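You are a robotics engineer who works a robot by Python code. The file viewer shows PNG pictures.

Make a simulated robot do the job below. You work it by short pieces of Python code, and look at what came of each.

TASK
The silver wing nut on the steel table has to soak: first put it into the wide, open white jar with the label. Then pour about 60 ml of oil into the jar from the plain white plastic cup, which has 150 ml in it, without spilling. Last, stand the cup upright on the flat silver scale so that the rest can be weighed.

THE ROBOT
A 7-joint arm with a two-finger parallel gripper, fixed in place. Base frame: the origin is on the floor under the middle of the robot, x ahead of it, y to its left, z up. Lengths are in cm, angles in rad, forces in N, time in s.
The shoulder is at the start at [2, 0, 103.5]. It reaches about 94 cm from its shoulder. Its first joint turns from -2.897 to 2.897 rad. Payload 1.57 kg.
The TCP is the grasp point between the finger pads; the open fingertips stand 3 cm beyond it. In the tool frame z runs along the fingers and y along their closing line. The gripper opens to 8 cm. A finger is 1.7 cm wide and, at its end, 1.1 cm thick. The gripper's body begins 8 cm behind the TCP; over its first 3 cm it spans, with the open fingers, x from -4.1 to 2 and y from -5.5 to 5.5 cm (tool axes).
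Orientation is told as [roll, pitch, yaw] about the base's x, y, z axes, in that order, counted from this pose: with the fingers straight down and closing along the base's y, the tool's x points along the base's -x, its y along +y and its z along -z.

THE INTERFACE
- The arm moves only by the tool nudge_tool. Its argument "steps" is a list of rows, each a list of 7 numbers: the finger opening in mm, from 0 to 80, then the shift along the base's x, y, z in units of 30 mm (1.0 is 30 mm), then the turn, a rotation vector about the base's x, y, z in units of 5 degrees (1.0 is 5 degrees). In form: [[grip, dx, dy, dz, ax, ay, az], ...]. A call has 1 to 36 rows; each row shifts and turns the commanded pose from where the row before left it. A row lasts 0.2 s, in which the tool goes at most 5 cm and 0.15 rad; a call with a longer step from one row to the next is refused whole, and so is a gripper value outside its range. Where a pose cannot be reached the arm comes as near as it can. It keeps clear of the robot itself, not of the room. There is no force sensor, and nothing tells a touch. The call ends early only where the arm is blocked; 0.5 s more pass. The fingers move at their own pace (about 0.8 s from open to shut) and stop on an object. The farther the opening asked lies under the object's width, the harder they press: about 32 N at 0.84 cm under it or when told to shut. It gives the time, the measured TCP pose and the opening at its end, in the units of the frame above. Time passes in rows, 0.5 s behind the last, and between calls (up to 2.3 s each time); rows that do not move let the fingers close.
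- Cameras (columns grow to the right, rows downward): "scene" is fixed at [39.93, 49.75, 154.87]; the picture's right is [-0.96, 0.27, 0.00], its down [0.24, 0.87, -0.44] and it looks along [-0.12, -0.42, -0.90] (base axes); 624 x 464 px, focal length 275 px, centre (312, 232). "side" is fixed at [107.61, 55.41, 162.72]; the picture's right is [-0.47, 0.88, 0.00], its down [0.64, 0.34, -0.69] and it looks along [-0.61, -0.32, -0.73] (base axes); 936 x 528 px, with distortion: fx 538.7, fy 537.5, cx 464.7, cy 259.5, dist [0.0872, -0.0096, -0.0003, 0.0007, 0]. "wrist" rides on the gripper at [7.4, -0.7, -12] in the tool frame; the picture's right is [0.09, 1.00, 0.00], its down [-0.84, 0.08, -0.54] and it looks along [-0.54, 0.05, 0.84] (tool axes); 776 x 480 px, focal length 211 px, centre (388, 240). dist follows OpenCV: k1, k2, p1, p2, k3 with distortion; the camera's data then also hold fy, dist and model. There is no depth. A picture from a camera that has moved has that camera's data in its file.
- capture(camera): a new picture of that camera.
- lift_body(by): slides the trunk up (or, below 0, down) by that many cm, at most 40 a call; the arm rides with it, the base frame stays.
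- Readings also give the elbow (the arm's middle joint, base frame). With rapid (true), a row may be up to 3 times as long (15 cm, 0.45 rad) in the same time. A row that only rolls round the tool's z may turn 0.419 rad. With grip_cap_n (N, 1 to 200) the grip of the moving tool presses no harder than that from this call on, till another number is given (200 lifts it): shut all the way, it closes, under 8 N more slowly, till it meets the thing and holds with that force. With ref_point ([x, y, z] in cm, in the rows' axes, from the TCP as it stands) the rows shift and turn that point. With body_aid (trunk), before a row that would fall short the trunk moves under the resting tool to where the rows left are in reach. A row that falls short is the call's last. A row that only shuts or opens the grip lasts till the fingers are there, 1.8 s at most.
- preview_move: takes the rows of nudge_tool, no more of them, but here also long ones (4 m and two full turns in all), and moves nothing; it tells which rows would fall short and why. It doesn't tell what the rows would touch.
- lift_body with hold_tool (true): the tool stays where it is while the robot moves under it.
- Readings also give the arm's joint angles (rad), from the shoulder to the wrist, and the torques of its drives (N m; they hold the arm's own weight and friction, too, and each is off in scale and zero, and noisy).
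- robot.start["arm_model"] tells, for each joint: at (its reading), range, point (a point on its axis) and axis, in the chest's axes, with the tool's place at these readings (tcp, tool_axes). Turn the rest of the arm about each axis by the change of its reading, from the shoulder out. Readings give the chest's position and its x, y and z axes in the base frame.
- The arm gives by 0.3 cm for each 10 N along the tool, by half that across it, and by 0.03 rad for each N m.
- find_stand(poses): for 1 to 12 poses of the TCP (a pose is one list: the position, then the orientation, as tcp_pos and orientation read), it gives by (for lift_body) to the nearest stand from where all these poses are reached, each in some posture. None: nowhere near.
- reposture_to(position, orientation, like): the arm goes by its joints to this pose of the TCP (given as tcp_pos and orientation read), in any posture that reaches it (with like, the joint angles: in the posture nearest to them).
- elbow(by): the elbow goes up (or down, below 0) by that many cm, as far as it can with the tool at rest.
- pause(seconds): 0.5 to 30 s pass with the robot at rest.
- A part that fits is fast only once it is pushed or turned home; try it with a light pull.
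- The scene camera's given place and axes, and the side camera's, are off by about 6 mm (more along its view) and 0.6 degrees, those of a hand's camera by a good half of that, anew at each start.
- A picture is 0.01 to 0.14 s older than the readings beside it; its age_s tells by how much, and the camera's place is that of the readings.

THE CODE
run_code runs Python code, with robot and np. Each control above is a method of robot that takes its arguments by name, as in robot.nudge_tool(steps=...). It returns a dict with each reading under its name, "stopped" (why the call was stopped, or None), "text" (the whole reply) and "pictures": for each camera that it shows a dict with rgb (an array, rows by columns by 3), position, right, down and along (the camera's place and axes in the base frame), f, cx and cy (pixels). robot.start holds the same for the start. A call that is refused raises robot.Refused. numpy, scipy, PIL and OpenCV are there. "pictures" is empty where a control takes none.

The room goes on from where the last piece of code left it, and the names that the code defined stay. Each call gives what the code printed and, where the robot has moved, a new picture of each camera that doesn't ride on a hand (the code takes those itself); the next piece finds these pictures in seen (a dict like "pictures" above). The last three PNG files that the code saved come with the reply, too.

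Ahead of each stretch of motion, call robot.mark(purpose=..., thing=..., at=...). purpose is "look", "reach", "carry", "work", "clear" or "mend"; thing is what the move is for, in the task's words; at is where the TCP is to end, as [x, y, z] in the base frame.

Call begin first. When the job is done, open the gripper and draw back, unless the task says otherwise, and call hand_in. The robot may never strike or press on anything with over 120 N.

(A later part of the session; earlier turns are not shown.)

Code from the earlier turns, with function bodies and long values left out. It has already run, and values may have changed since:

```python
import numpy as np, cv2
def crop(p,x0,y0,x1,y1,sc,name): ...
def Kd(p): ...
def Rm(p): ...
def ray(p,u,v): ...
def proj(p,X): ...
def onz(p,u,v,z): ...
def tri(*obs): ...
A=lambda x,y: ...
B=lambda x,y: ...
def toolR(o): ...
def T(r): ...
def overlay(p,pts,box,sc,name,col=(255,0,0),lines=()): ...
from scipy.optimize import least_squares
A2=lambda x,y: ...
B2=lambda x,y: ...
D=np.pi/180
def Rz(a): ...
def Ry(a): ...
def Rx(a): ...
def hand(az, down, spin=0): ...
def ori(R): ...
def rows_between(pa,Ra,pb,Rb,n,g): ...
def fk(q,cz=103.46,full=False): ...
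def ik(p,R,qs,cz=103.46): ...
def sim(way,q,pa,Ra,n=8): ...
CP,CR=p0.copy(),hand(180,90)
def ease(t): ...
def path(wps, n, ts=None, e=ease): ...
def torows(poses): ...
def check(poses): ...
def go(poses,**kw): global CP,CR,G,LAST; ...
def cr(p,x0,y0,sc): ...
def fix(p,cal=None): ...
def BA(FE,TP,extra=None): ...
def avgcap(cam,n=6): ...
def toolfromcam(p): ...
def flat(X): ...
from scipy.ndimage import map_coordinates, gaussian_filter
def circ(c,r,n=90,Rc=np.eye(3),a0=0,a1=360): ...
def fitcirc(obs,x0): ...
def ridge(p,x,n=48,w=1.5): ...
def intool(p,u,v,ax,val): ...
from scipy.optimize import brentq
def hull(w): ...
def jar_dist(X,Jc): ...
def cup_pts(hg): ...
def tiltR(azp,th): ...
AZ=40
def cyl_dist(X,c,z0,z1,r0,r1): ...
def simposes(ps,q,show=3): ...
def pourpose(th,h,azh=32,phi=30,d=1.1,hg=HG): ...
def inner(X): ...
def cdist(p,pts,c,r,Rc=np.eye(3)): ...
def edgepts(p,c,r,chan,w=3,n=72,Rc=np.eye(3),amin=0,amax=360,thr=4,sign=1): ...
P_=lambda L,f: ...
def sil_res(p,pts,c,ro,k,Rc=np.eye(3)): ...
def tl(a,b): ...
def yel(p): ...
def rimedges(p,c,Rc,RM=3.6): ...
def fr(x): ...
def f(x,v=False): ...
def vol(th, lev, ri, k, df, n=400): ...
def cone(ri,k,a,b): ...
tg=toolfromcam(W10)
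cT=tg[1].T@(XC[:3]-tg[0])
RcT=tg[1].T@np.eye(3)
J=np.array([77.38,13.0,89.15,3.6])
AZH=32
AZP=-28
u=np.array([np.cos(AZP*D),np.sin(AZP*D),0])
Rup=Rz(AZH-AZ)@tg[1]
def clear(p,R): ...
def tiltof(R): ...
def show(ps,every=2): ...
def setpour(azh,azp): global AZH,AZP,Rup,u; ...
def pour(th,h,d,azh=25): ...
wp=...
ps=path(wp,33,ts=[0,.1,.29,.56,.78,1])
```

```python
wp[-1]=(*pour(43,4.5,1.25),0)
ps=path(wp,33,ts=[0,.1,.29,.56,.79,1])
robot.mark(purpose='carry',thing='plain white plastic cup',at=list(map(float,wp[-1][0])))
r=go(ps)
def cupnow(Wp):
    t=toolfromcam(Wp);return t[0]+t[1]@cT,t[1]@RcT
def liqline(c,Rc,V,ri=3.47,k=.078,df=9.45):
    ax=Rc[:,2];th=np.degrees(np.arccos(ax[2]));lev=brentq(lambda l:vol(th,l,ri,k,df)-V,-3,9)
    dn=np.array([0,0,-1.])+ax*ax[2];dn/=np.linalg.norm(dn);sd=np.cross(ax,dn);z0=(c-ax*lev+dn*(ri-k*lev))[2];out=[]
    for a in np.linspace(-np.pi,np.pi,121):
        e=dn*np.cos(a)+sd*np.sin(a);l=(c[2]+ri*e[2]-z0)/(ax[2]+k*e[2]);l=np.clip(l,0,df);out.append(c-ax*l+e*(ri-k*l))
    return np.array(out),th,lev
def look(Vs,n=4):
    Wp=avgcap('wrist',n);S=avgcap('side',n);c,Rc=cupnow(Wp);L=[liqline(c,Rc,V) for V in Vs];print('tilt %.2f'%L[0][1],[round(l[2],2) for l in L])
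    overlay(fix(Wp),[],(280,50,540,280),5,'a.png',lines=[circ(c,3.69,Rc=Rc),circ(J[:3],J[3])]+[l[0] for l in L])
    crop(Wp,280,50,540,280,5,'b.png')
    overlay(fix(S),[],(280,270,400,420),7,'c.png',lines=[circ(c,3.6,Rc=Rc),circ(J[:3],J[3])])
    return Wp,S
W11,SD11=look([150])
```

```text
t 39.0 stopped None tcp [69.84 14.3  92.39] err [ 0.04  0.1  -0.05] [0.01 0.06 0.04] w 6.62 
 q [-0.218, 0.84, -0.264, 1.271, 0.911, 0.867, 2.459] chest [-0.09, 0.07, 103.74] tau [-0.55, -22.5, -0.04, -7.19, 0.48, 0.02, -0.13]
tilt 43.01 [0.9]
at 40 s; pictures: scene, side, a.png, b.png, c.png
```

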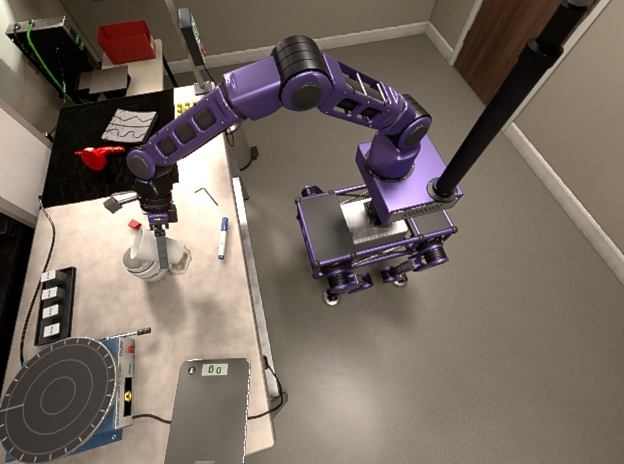

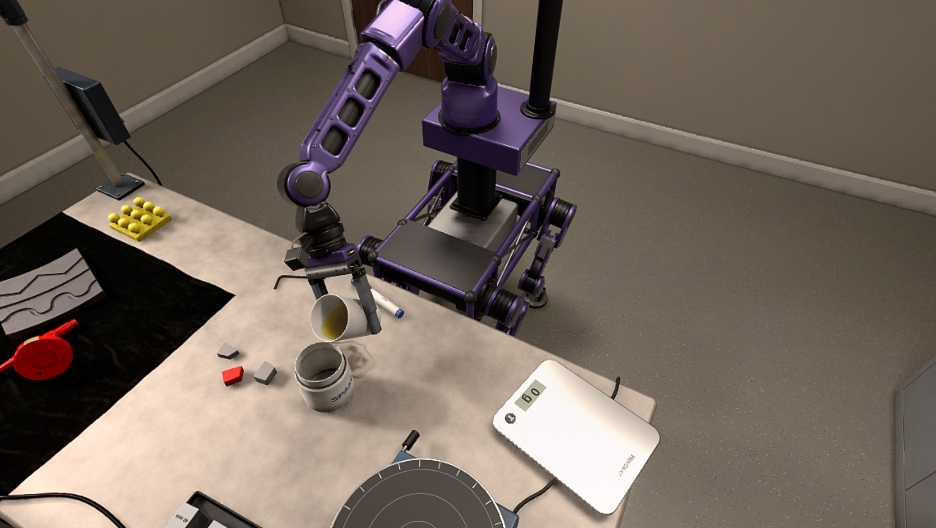

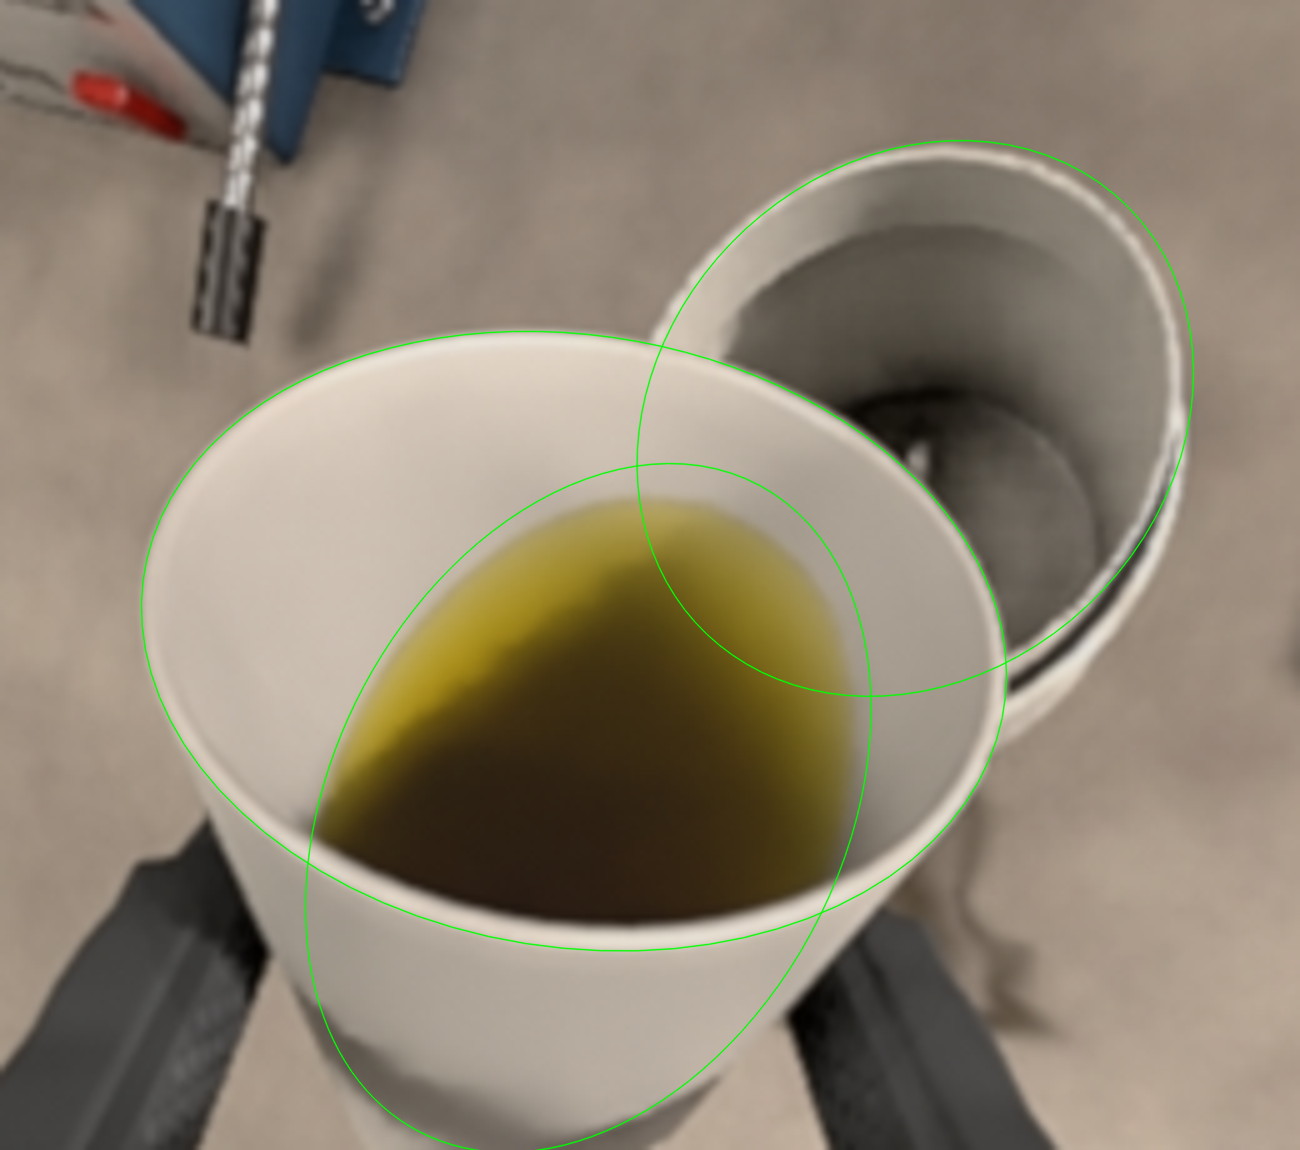

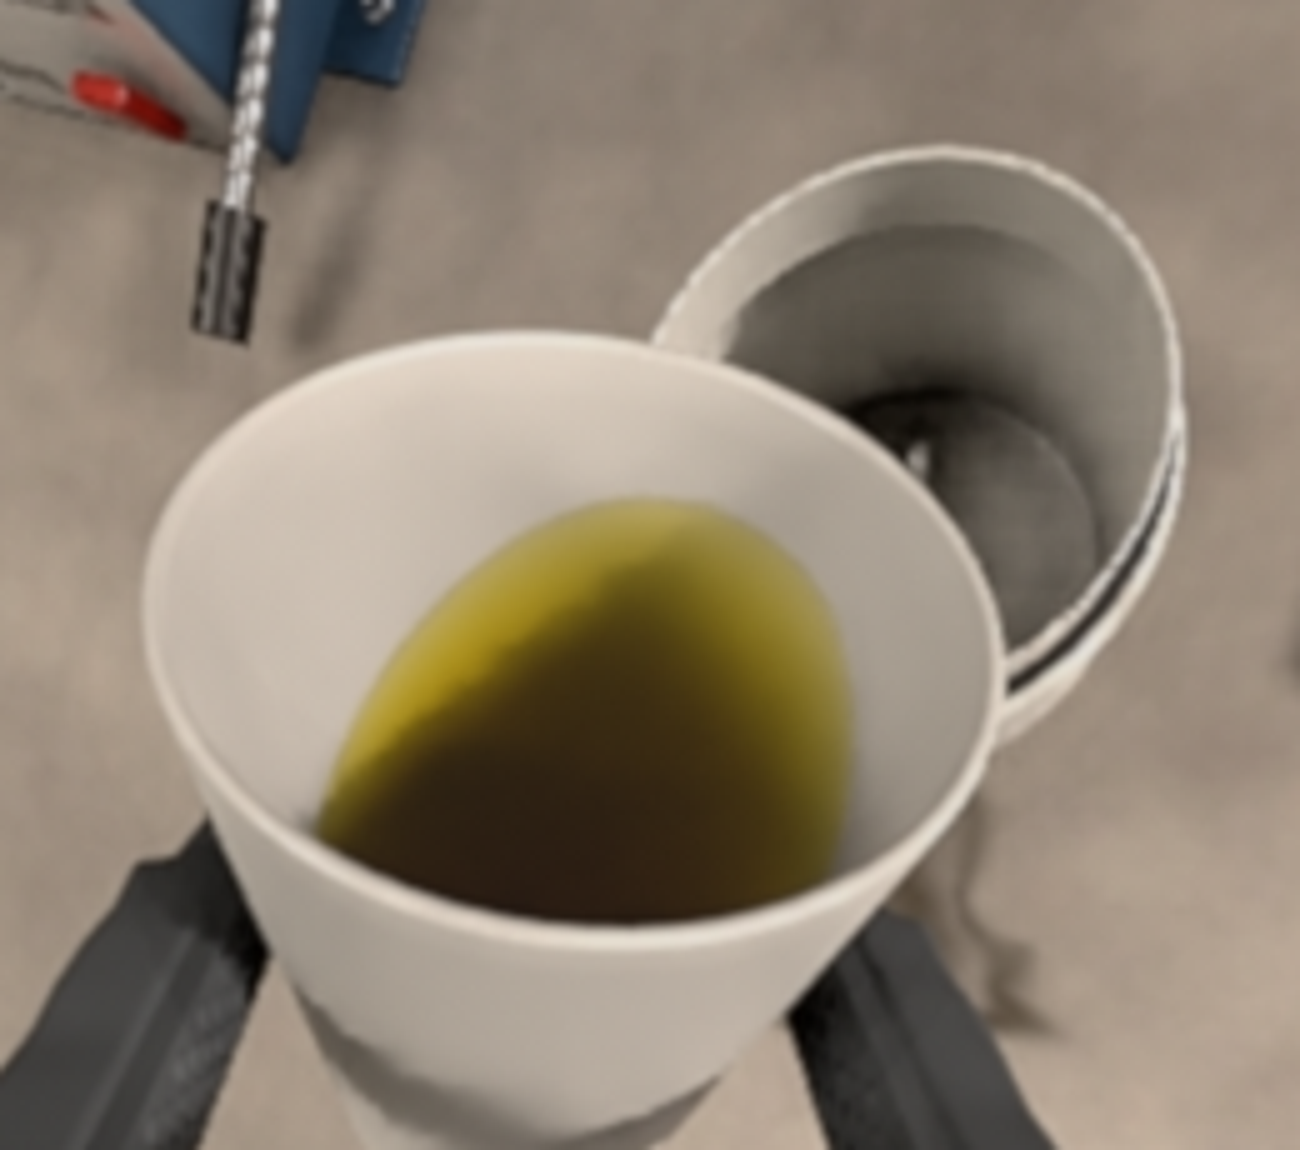

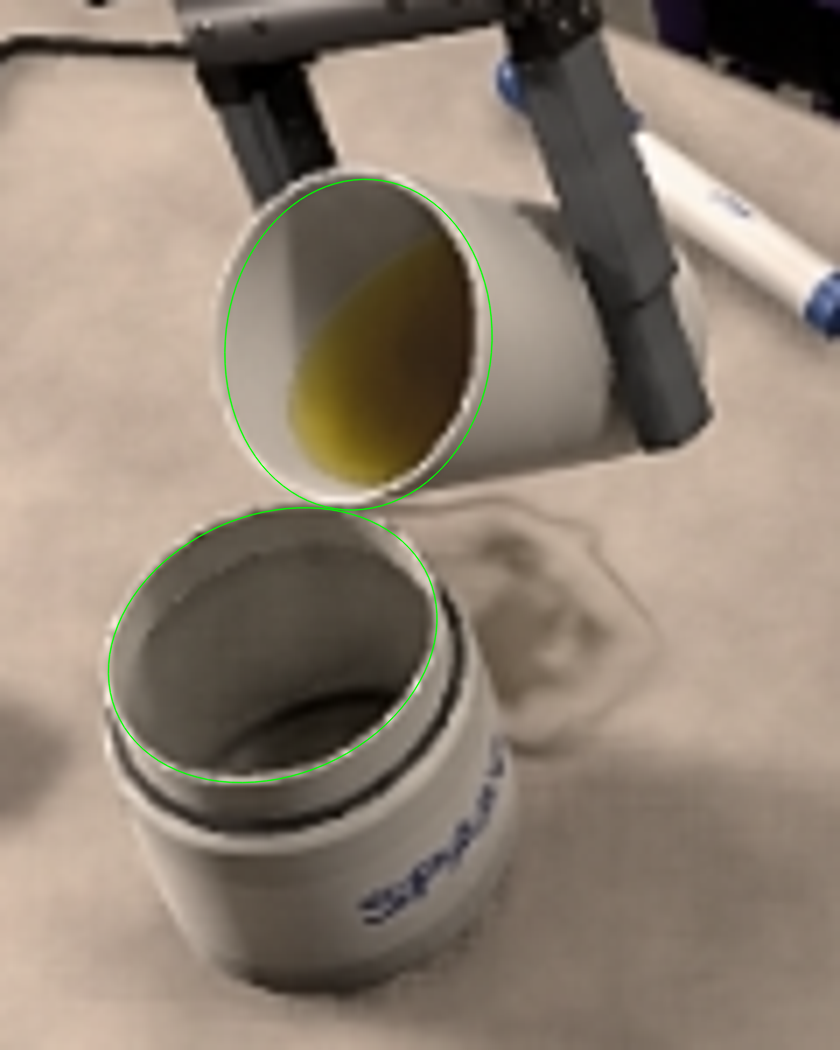

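```python
def chroma(p):
    a=p['rgb'].astype(float);return a[...,2]/(a[...,1]+1)
def oiledge(Wp,line,c,Rc,w=12,thr=.012):
    pf=fix(Wp);q=proj(pf,line);ch=gaussian_filter(chroma(Wp),.5);out=[];cen=q.mean(0)
    rimp=proj(pf,circ(c,3.4,180,Rc)).astype(np.float32)
    for i in range(1,len(q)-1):
        t=q[i+1]-q[i-1]
        if np.linalg.norm(t)<1e-6: continue
        t/=np.linalg.norm(t);nn=np.array([-t[1],t[0]]);nn*=np.sign(nn@(q[i]-cen));ss=np.arange(-w,w+.01,.1)
        prof=np.mean([map_coordinates(ch,(q[i]+k*t+ss[:,None]*nn)[:,::-1].T,order=1) for k in(-1,0,1)],0)
        top=np.median(prof[-25:]);idx=np.where(prof<top-.06)[0]
        if len(idx)==0 or idx[-1]>len(ss)-15: continue
        pt=q[i]+ss[idx[-1]]*nn
        if cv2.pointPolygonTest(rimp,(float(pt[0]),float(pt[1])),True)>3: out.append(pt)
    return np.array(out)
def wallpts(Wp,E,c,Rc,ri,k):
    pf=fix(Wp);out=[]
    for uu,vv in E:
        o,r=ray(pf,uu,vv);o2=Rc.T@(o-c);r2=Rc.T@r;a0=ri+k*o2[2];a1=k*r2[2]
        t=max(np.roots([r2[0]**2+r2[1]**2-a1*a1,2*(o2[0]*r2[0]+o2[1]*r2[1]-a0*a1),o2[0]**2+o2[1]**2-a0*a0]).real);out.append(o+t*r)
    return np.array(out)
c11,Rc11=cupnow(W11)
Eo2,Ei2=rimedges(fix(W11),c11,Rc11);print('rim resid',np.round([cdist(fix(W11),Eo2,c11,3.69,Rc11).mean(),cdist(fix(W11),Eo2,c11,3.69,Rc11).std()],2))
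E11=oiledge(W11,liqline(c11,Rc11,143)[0],c11,Rc11);print(len(E11))
for ri,k in[(3.5,.074),(3.45,.074),(3.4,.074),(3.5,.085),(3.5,.095)]:
    X=wallpts(W11,E11,c11,Rc11,ri,k);ax=Rc11[:,2];th=np.degrees(np.arccos(ax[2]));z0=np.median(X[:,2])
    lev=(c11[2]-ri*np.sin(th*D)-z0)/(ax[2]-k*np.sin(th*D));df=brentq(lambda d:vol(th,lev,ri,k,d)-150,6,14)
    dl=brentq(lambda l:cone(ri,k,l,df)-150,0,9)
    print(ri,k,'z',np.round(X[::4,2]-z0,2),'lev %.2f floor %.2f upright %.2f'%(lev,df,dl),[round(brentq(lambda t:vol(t,0,ri,k,df)-V,10,89),1) for V in(150,120,100,90,80)])
pf=fix(W11);q=proj(pf,liqline(c11,Rc11,150)[0])[60];print(q)
print(np.round(W11['rgb'][138:160,412].astype(float)).T,np.round(chroma(W11)[138:160,412],2))
```

```text
rim resid [-0.08  0.24]
55
3.5 0.074 z [ 0.05 -0.01 -0.03 -0.01 -0.04 -0.07 -0.04 -0.01  0.01  0.05  0.06  0.1
  0.14  0.18] lev 1.25 floor 9.69 upright 4.33 [52.3, 57.9, 61.4, 63.1, 64.9]
3.45 0.074 z [ 0.13  0.03 -0.01 -0.01 -0.05 -0.08 -0.06 -0.03 -0.    0.03  0.04  0.09
  0.14  0.2 ] lev 1.19 floor 9.77 upright 4.23 [52.0, 58.0, 61.4, 63.2, 64.9]
3.4 0.074 z [ 0.22  0.07 -0.   -0.01 -0.07 -0.1  -0.08 -0.06 -0.03  0.01  0.03  0.08
  0.13  0.21] lev 1.13 floor 9.86 upright 4.12 [51.7, 58.0, 61.5, 63.3, 65.0]
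3.5 0.085 z [ 0.11  0.01 -0.03 -0.02 -0.06 -0.09 -0.06 -0.03  0.    0.04  0.06  0.11
  0.16  0.23] lev 1.21 floor 9.94 upright 4.26 [52.0, 58.0, 61.4, 63.1, 64.8]
3.5 0.095 z [ 0.16  0.04 -0.02 -0.02 -0.07 -0.1  -0.07 -0.04 -0.01  0.04  0.07  0.13
  0.19  0.28] lev 1.19 floor 10.23 upright 4.22 [51.9, 58.1, 61.5, 63.2, 64.9]
[431.32407667 146.48339571]
[[201. 200. 200. 198. 197. 196. 194. 193. 192. 193. 189. 182. 176. 176.
  176. 175. 171. 167. 163. 157. 151. 144.]
 [189. 188. 188. 187. 186. 184. 183. 182. 181. 181. 179. 169. 161. 160.
  159. 158. 154. 149. 145. 139. 133. 126.]
 [176. 174. 174. 173. 172. 171. 169. 169. 168. 167. 159. 140. 118. 104.
   95.  88.  81.  75.  68.  62.  56.  49.]] [0.93 0.92 0.92 0.92 0.92 0.92 0.92 0.92 0.92 0.92 0.88 0.82 0.73 0.65
 0.59 0.55 0.52 0.5  0.47 0.44 0.42 0.39]
at 40 s; pictures: none, as the robot has not moved
```

```python
W12=avgcap('wrist',6);SD12=avgcap('side',8)
c12,Rc12=cupnow(W12)
E12=oiledge(W12,liqline(c12,Rc12,143)[0],c12,Rc12)
for Wp,E_,cc,RR in((W11,E11,c11,Rc11),(W12,E12,c12,Rc12)):
  for ri,k in[(3.5,.074),(3.55,.074),(3.5,.06)]:
    X=wallpts(Wp,E_,cc,RR,ri,k);A_=np.c_[(X[:,:2]-J[:2])@u[:2],(X[:,:2]-J[:2])@[-u[1],u[0]],np.ones(len(X))];co=np.linalg.lstsq(A_,X[:,2],rcond=None)[0]
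    print(ri,k,'slope deg',np.round(co[:2]/D,2),'z',round(X[:,2].mean(),3),'res',np.round((X[:,2]-A_@co)[::5],2))
print(np.round(A_[::5,:2],1))
Sf=fix(SD12)
overlay(Sf,[],(300,285,365,350),16,'a.png',lines=[circ(c12,3.6,Rc=Rc12),liqline(c12,Rc12,150,3.5,.074,9.69)[0]])
overlay(fix(W12),[],(320,120,480,250),8,'b.png',lines=[liqline(c12,Rc12,150,3.5,.074,9.69)[0]])
```

```text
3.5 0.074 slope deg [-2.37  0.37] z 92.843 res [ 0.02 -0.02  0.01  0.   -0.02 -0.01  0.01  0.02 -0.01  0.01 -0.  ]
3.55 0.074 slope deg [-1.61  1.03] z 92.771 res [-0.01 -0.02  0.02  0.01 -0.02 -0.02  0.    0.01 -0.01  0.01  0.  ]
3.5 0.06 slope deg [-1.03  0.84] z 92.792 res [-0.01 -0.01  0.02  0.01 -0.03 -0.02  0.    0.01 -0.01  0.01  0.  ]
3.5 0.074 slope deg [-2.71 -0.08] z 92.832 res [ 0.01 -0.    0.    0.01 -0.02 -0.02  0.03 -0.01 -0.   -0.01  0.01]
3.55 0.074 slope deg [-1.94  0.58] z 92.76 res [-0.02 -0.    0.01  0.01 -0.02 -0.02  0.02 -0.01 -0.   -0.01  0.02]
3.5 0.06 slope deg [-1.38  0.39] z 92.782 res [-0.01  0.    0.01  0.01 -0.02 -0.03  0.02 -0.01  0.   -0.    0.01]
[[-4.7 -2.8]
 [-3.8 -2.3]
 [-3.  -1.6]
 [-2.6 -0.8]
 [-2.5  0.1]
 [-2.6  0.9]
 [-3.   1.7]
 [-3.8  2.3]
 [-4.7  2.9]
 [-5.8  3.2]
 [-7.   3.2]]
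at 40 s; pictures: a.png, b.png
```

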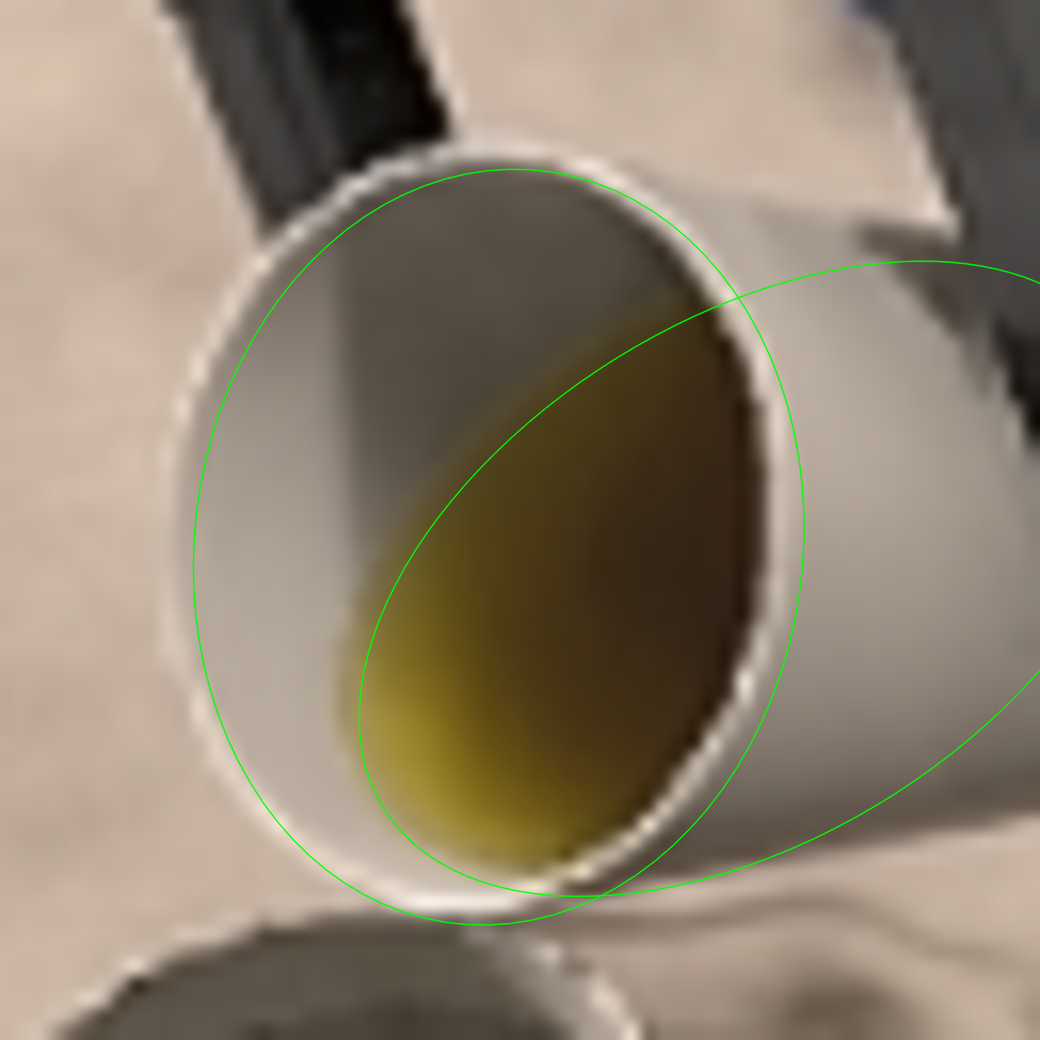

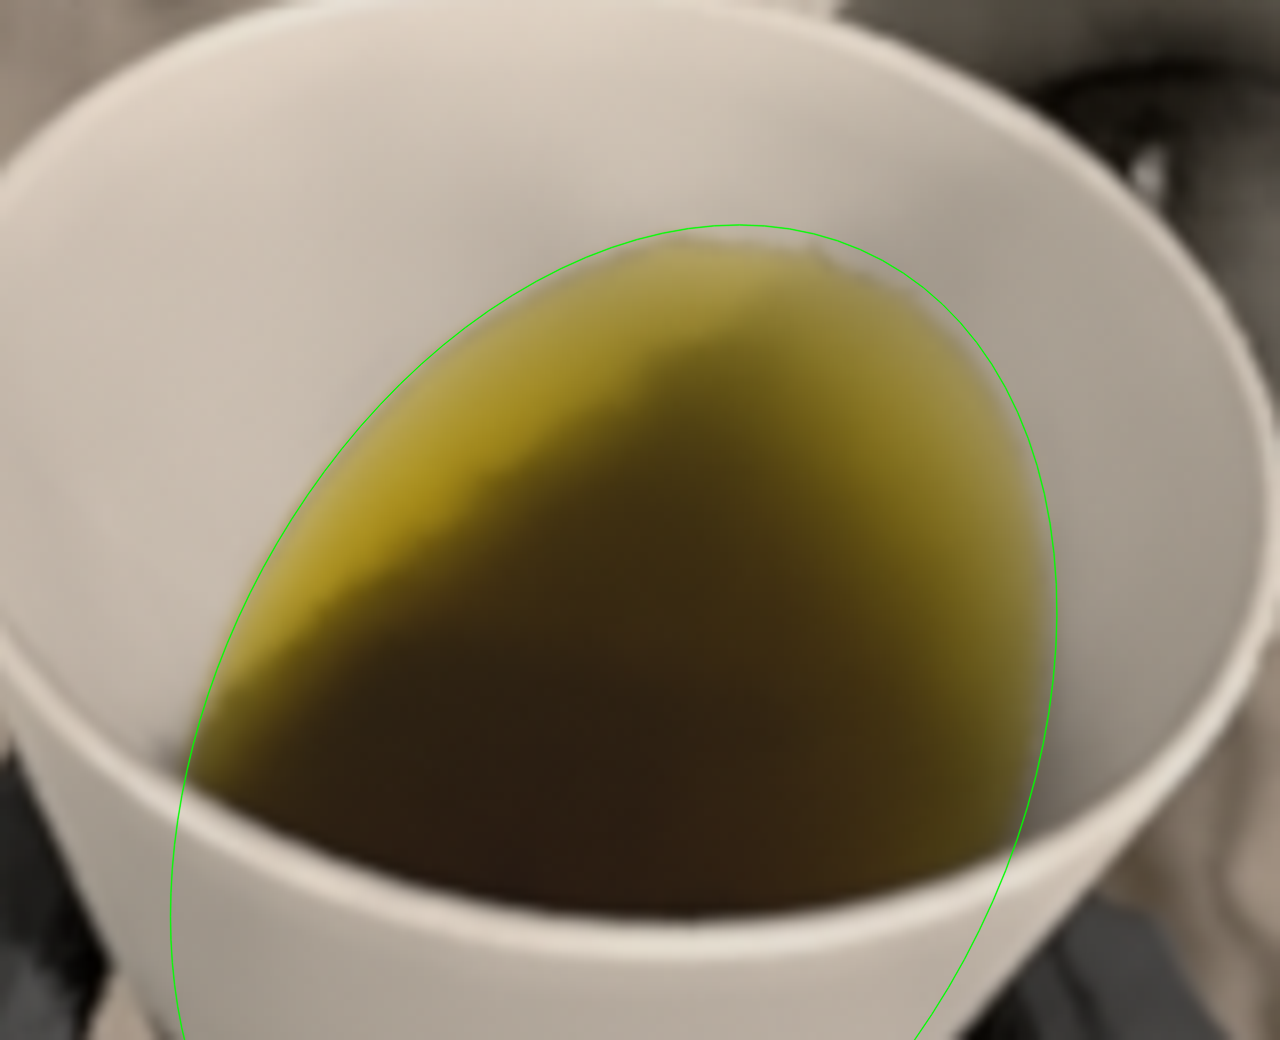

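```python
b11=cr(fix(W11),280,50,5)
ob=np.array([b11(*q)[1:] for q in[(660,335),(720,250),(830,175),(945,151),(1060,178),(1140,260),(1176,400),(1140,530),(1080,610),(1020,660)]])
rj=least_squares(lambda x:cdist(fix(W11),ob,x,3.6),J[:3],diff_step=1e-5);print(rj.x,np.round(rj.fun,1))
J[:2]=(J[:2]+rj.x[:2])/2;print(J)
def hd(th): return np.interp(th,[43,50,55,60,63,66],[4.5,3.6,3.0,2.7,2.6,2.5]),np.interp(th,[43,52,58],[1.25,1.1,1.0])
ths=[43.5,44.7,46.2,47.7,49.1,50.4,51.5,52.5,53.3,54.1,54.9,55.6,56.3,57,57.7,58.4,59,59.6,60.2,60.7,61.1,61.4,61.5]
ps=[(*pour(th,*hd(th)),0.) for th in ths];print([round(clear(p,R)[0],1) for p,R,_ in ps]);check(ps)
robot.mark(purpose='work',thing='oil from the plain white plastic cup into the jar',at=list(map(float,ps[-1][0])))
r=go(ps)
MOD=(3.5,.074,9.75)
def look(Vs,n=1):
    Wp=avgcap('wrist',n);S=avgcap('side',n);c,Rc=cupnow(Wp);L=[liqline(c,Rc,V,*MOD) for V in Vs];print('tilt %.2f'%L[0][1],[round(l[2],2) for l in L])
    overlay(fix(Wp),[],(300,70,540,270),6,'a.png',lines=[l[0] for l in L])
    crop(Wp,300,70,540,270,6,'b.png')
    crop(S,280,290,390,420,8,'c.png')
    return Wp,S
W13,SD13=look([100])
```

```text
[77.14998896 13.10490292 89.26242219] [-0.4 -0.   0.1  0.2  0.4 -0.6 -0.2  0.1 -0.   0.3]
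[77.26499448 13.05245146 89.15        3.6       ]
[np.float64(1.2), np.float64(1.2), np.float64(1.3), np.float64(1.2), np.float64(1.2), np.float64(1.2), np.float64(1.3), np.float64(1.2), np.float64(1.2), np.float64(1.2), np.float64(1.1), np.float64(1.1), np.float64(1.1), np.float64(1.1), np.float64(1.1), np.float64(1.1), np.float64(1.1), np.float64(1.1), np.float64(1.1), np.float64(1.2), np.float64(1.2), np.float64(1.2), np.float64(1.2)]
max step cm 0.13 rad 0.026 every row is in reach
t 44.2 stopped None tcp [69.82 14.26 92.58] err [-0.06  0.05 -0.11] [-0.3   0.04 -0.06] w 6.62 
 q [-0.166, 1.037, -0.3, 0.866, 0.82, 1.309, 2.798] chest [-0.09, 0.07, 103.74] tau [-0.63, -25.15, -0.01, -6.99, 0.75, 0.08, -0.19]
tilt 61.39 [0.04]
at 45 s; pictures: scene, side, a.png, b.png, c.png
```

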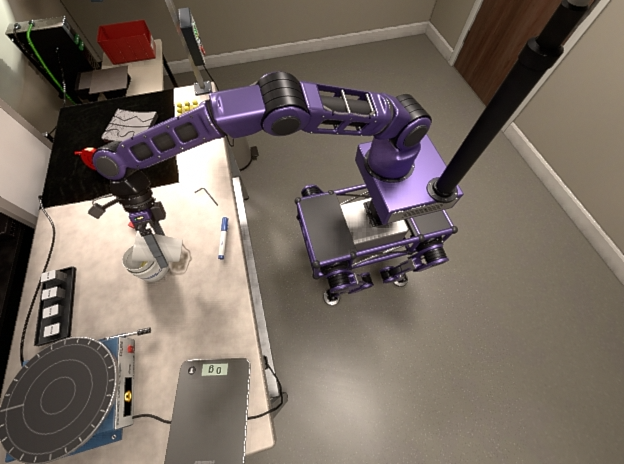

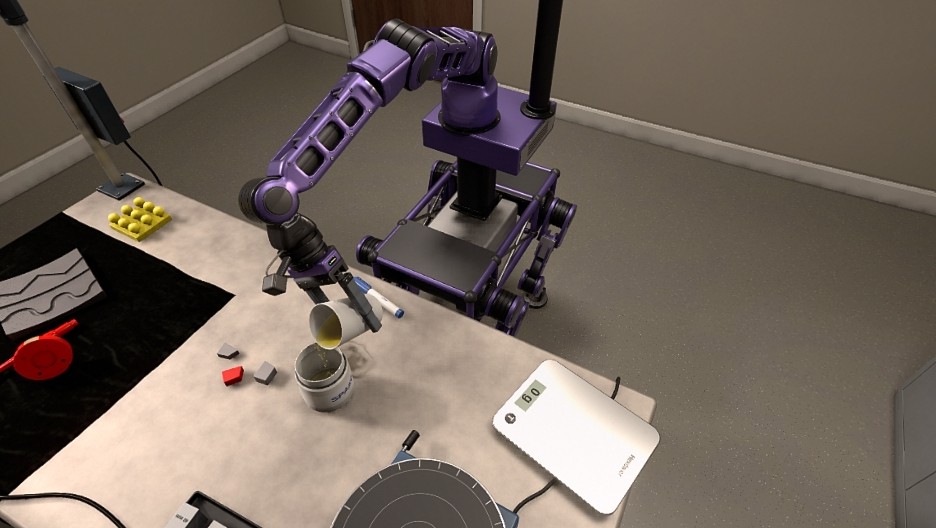

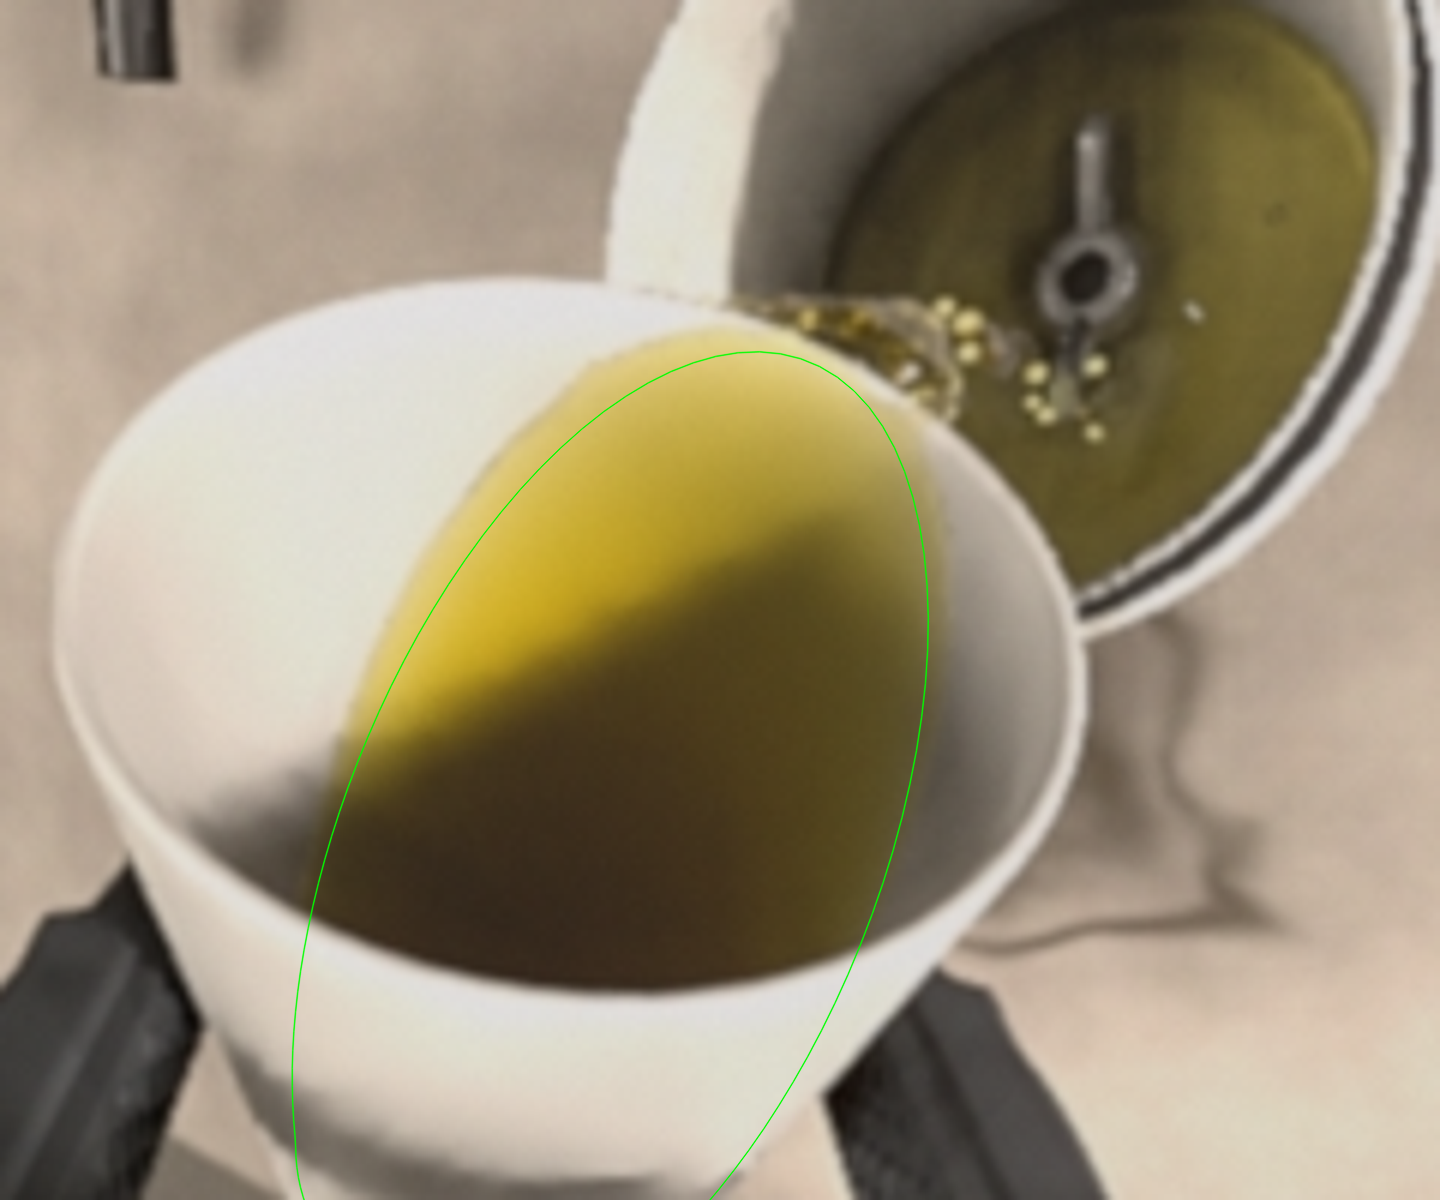

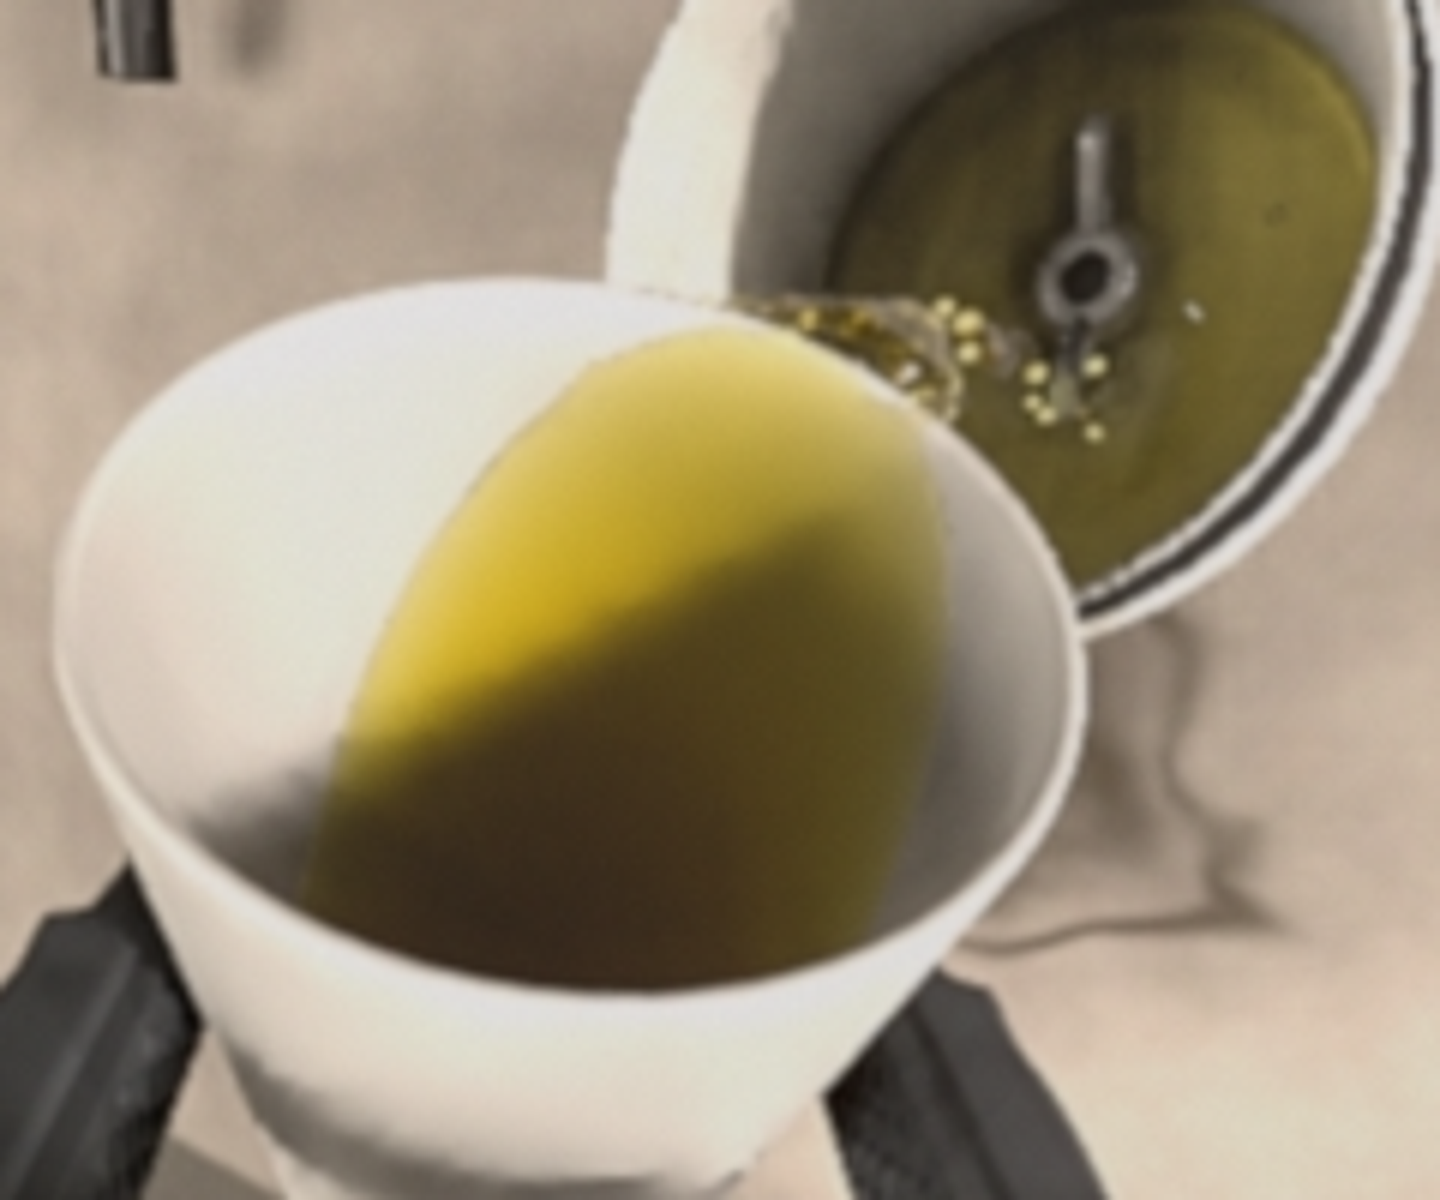

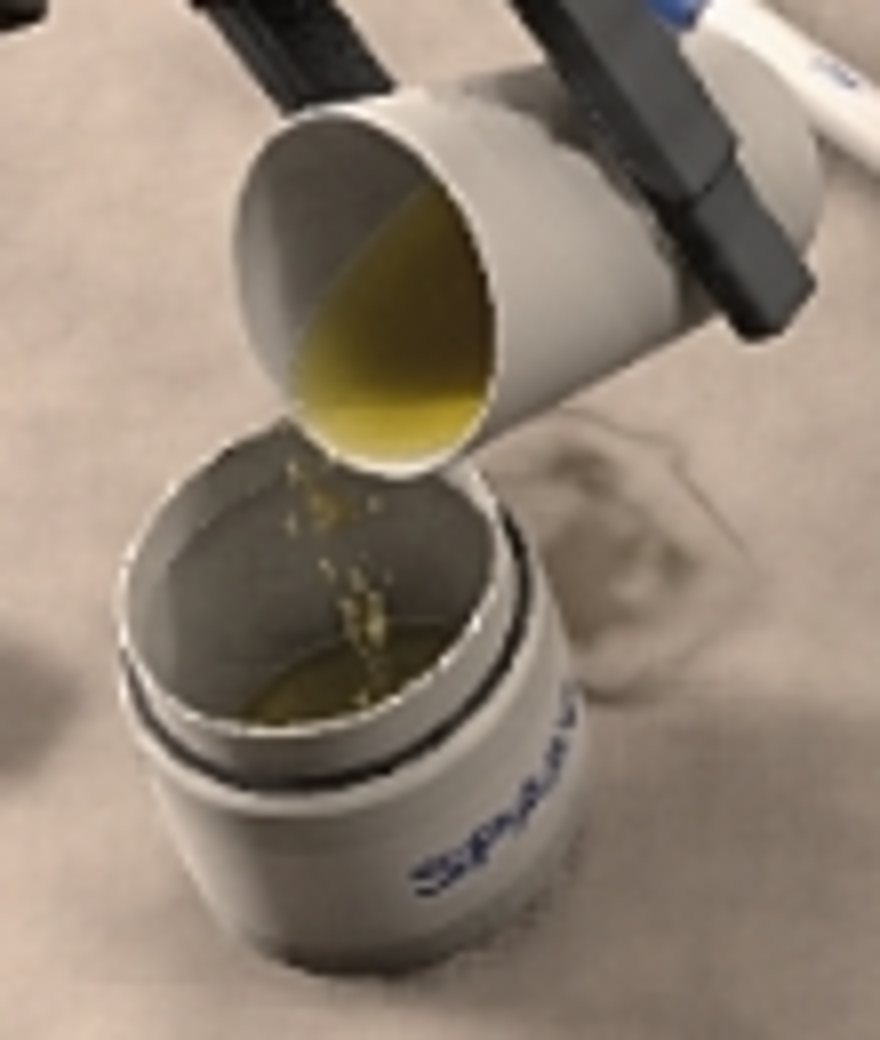

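```python
def measure(Wp,V0,mod=MOD,pr=True):
    c,Rc=cupnow(Wp);ri,k,df=mod
    E_=oiledge(Wp,liqline(c,Rc,V0,*mod)[0],c,Rc,w=10);X=wallpts(Wp,E_,c,Rc,ri,k);ax=Rc[:,2];th=np.degrees(np.arccos(ax[2]))
    f=lambda z0:vol(th,(c[2]-ri*np.sin(th*D)-z0)/(ax[2]-k*np.sin(th*D)),ri,k,df)
    if pr: print('tilt %.2f n %d'%(th,len(X)),'V by point',np.round([f(z) for z in X[::3,2]]),'median %.1f'%f(np.median(X[:,2])),'capacity %.1f'%vol(th,0,ri,k,df))
    return f(np.median(X[:,2]))
measure(W12,145);measure(W13,108)
W14,SD14=look([100],1);measure(W14,105)
c,Rc=cupnow(W14);Eo2,Ei2=rimedges(fix(W14),c,Rc);e=cdist(fix(W14),Eo2,c,3.69,Rc);print('rim',e.mean(),e.std())
```

```text
tilt 43.01 n 54 V by point [154. 152. 151. 151. 150. 149. 149. 149. 148. 151. 151. 151. 153. 154.
 154. 156. 158. 160.] median 151.2 capacity 189.5
tilt 61.39 n 36 V by point [115. 117. 115. 113.  97. 117. 118. 120. 126. 127. 127. 129.] median 118.2 capacity 101.0
tilt 61.35 [0.05]
tilt 61.35 n 38 V by point [106. 106. 105. 103. 104. 106. 105. 107. 111. 111. 110. 111. 122.] median 106.4 capacity 101.3
rim -0.11279069314662878 0.4941039376523861
at 47 s; pictures: a.png, b.png, c.png
```

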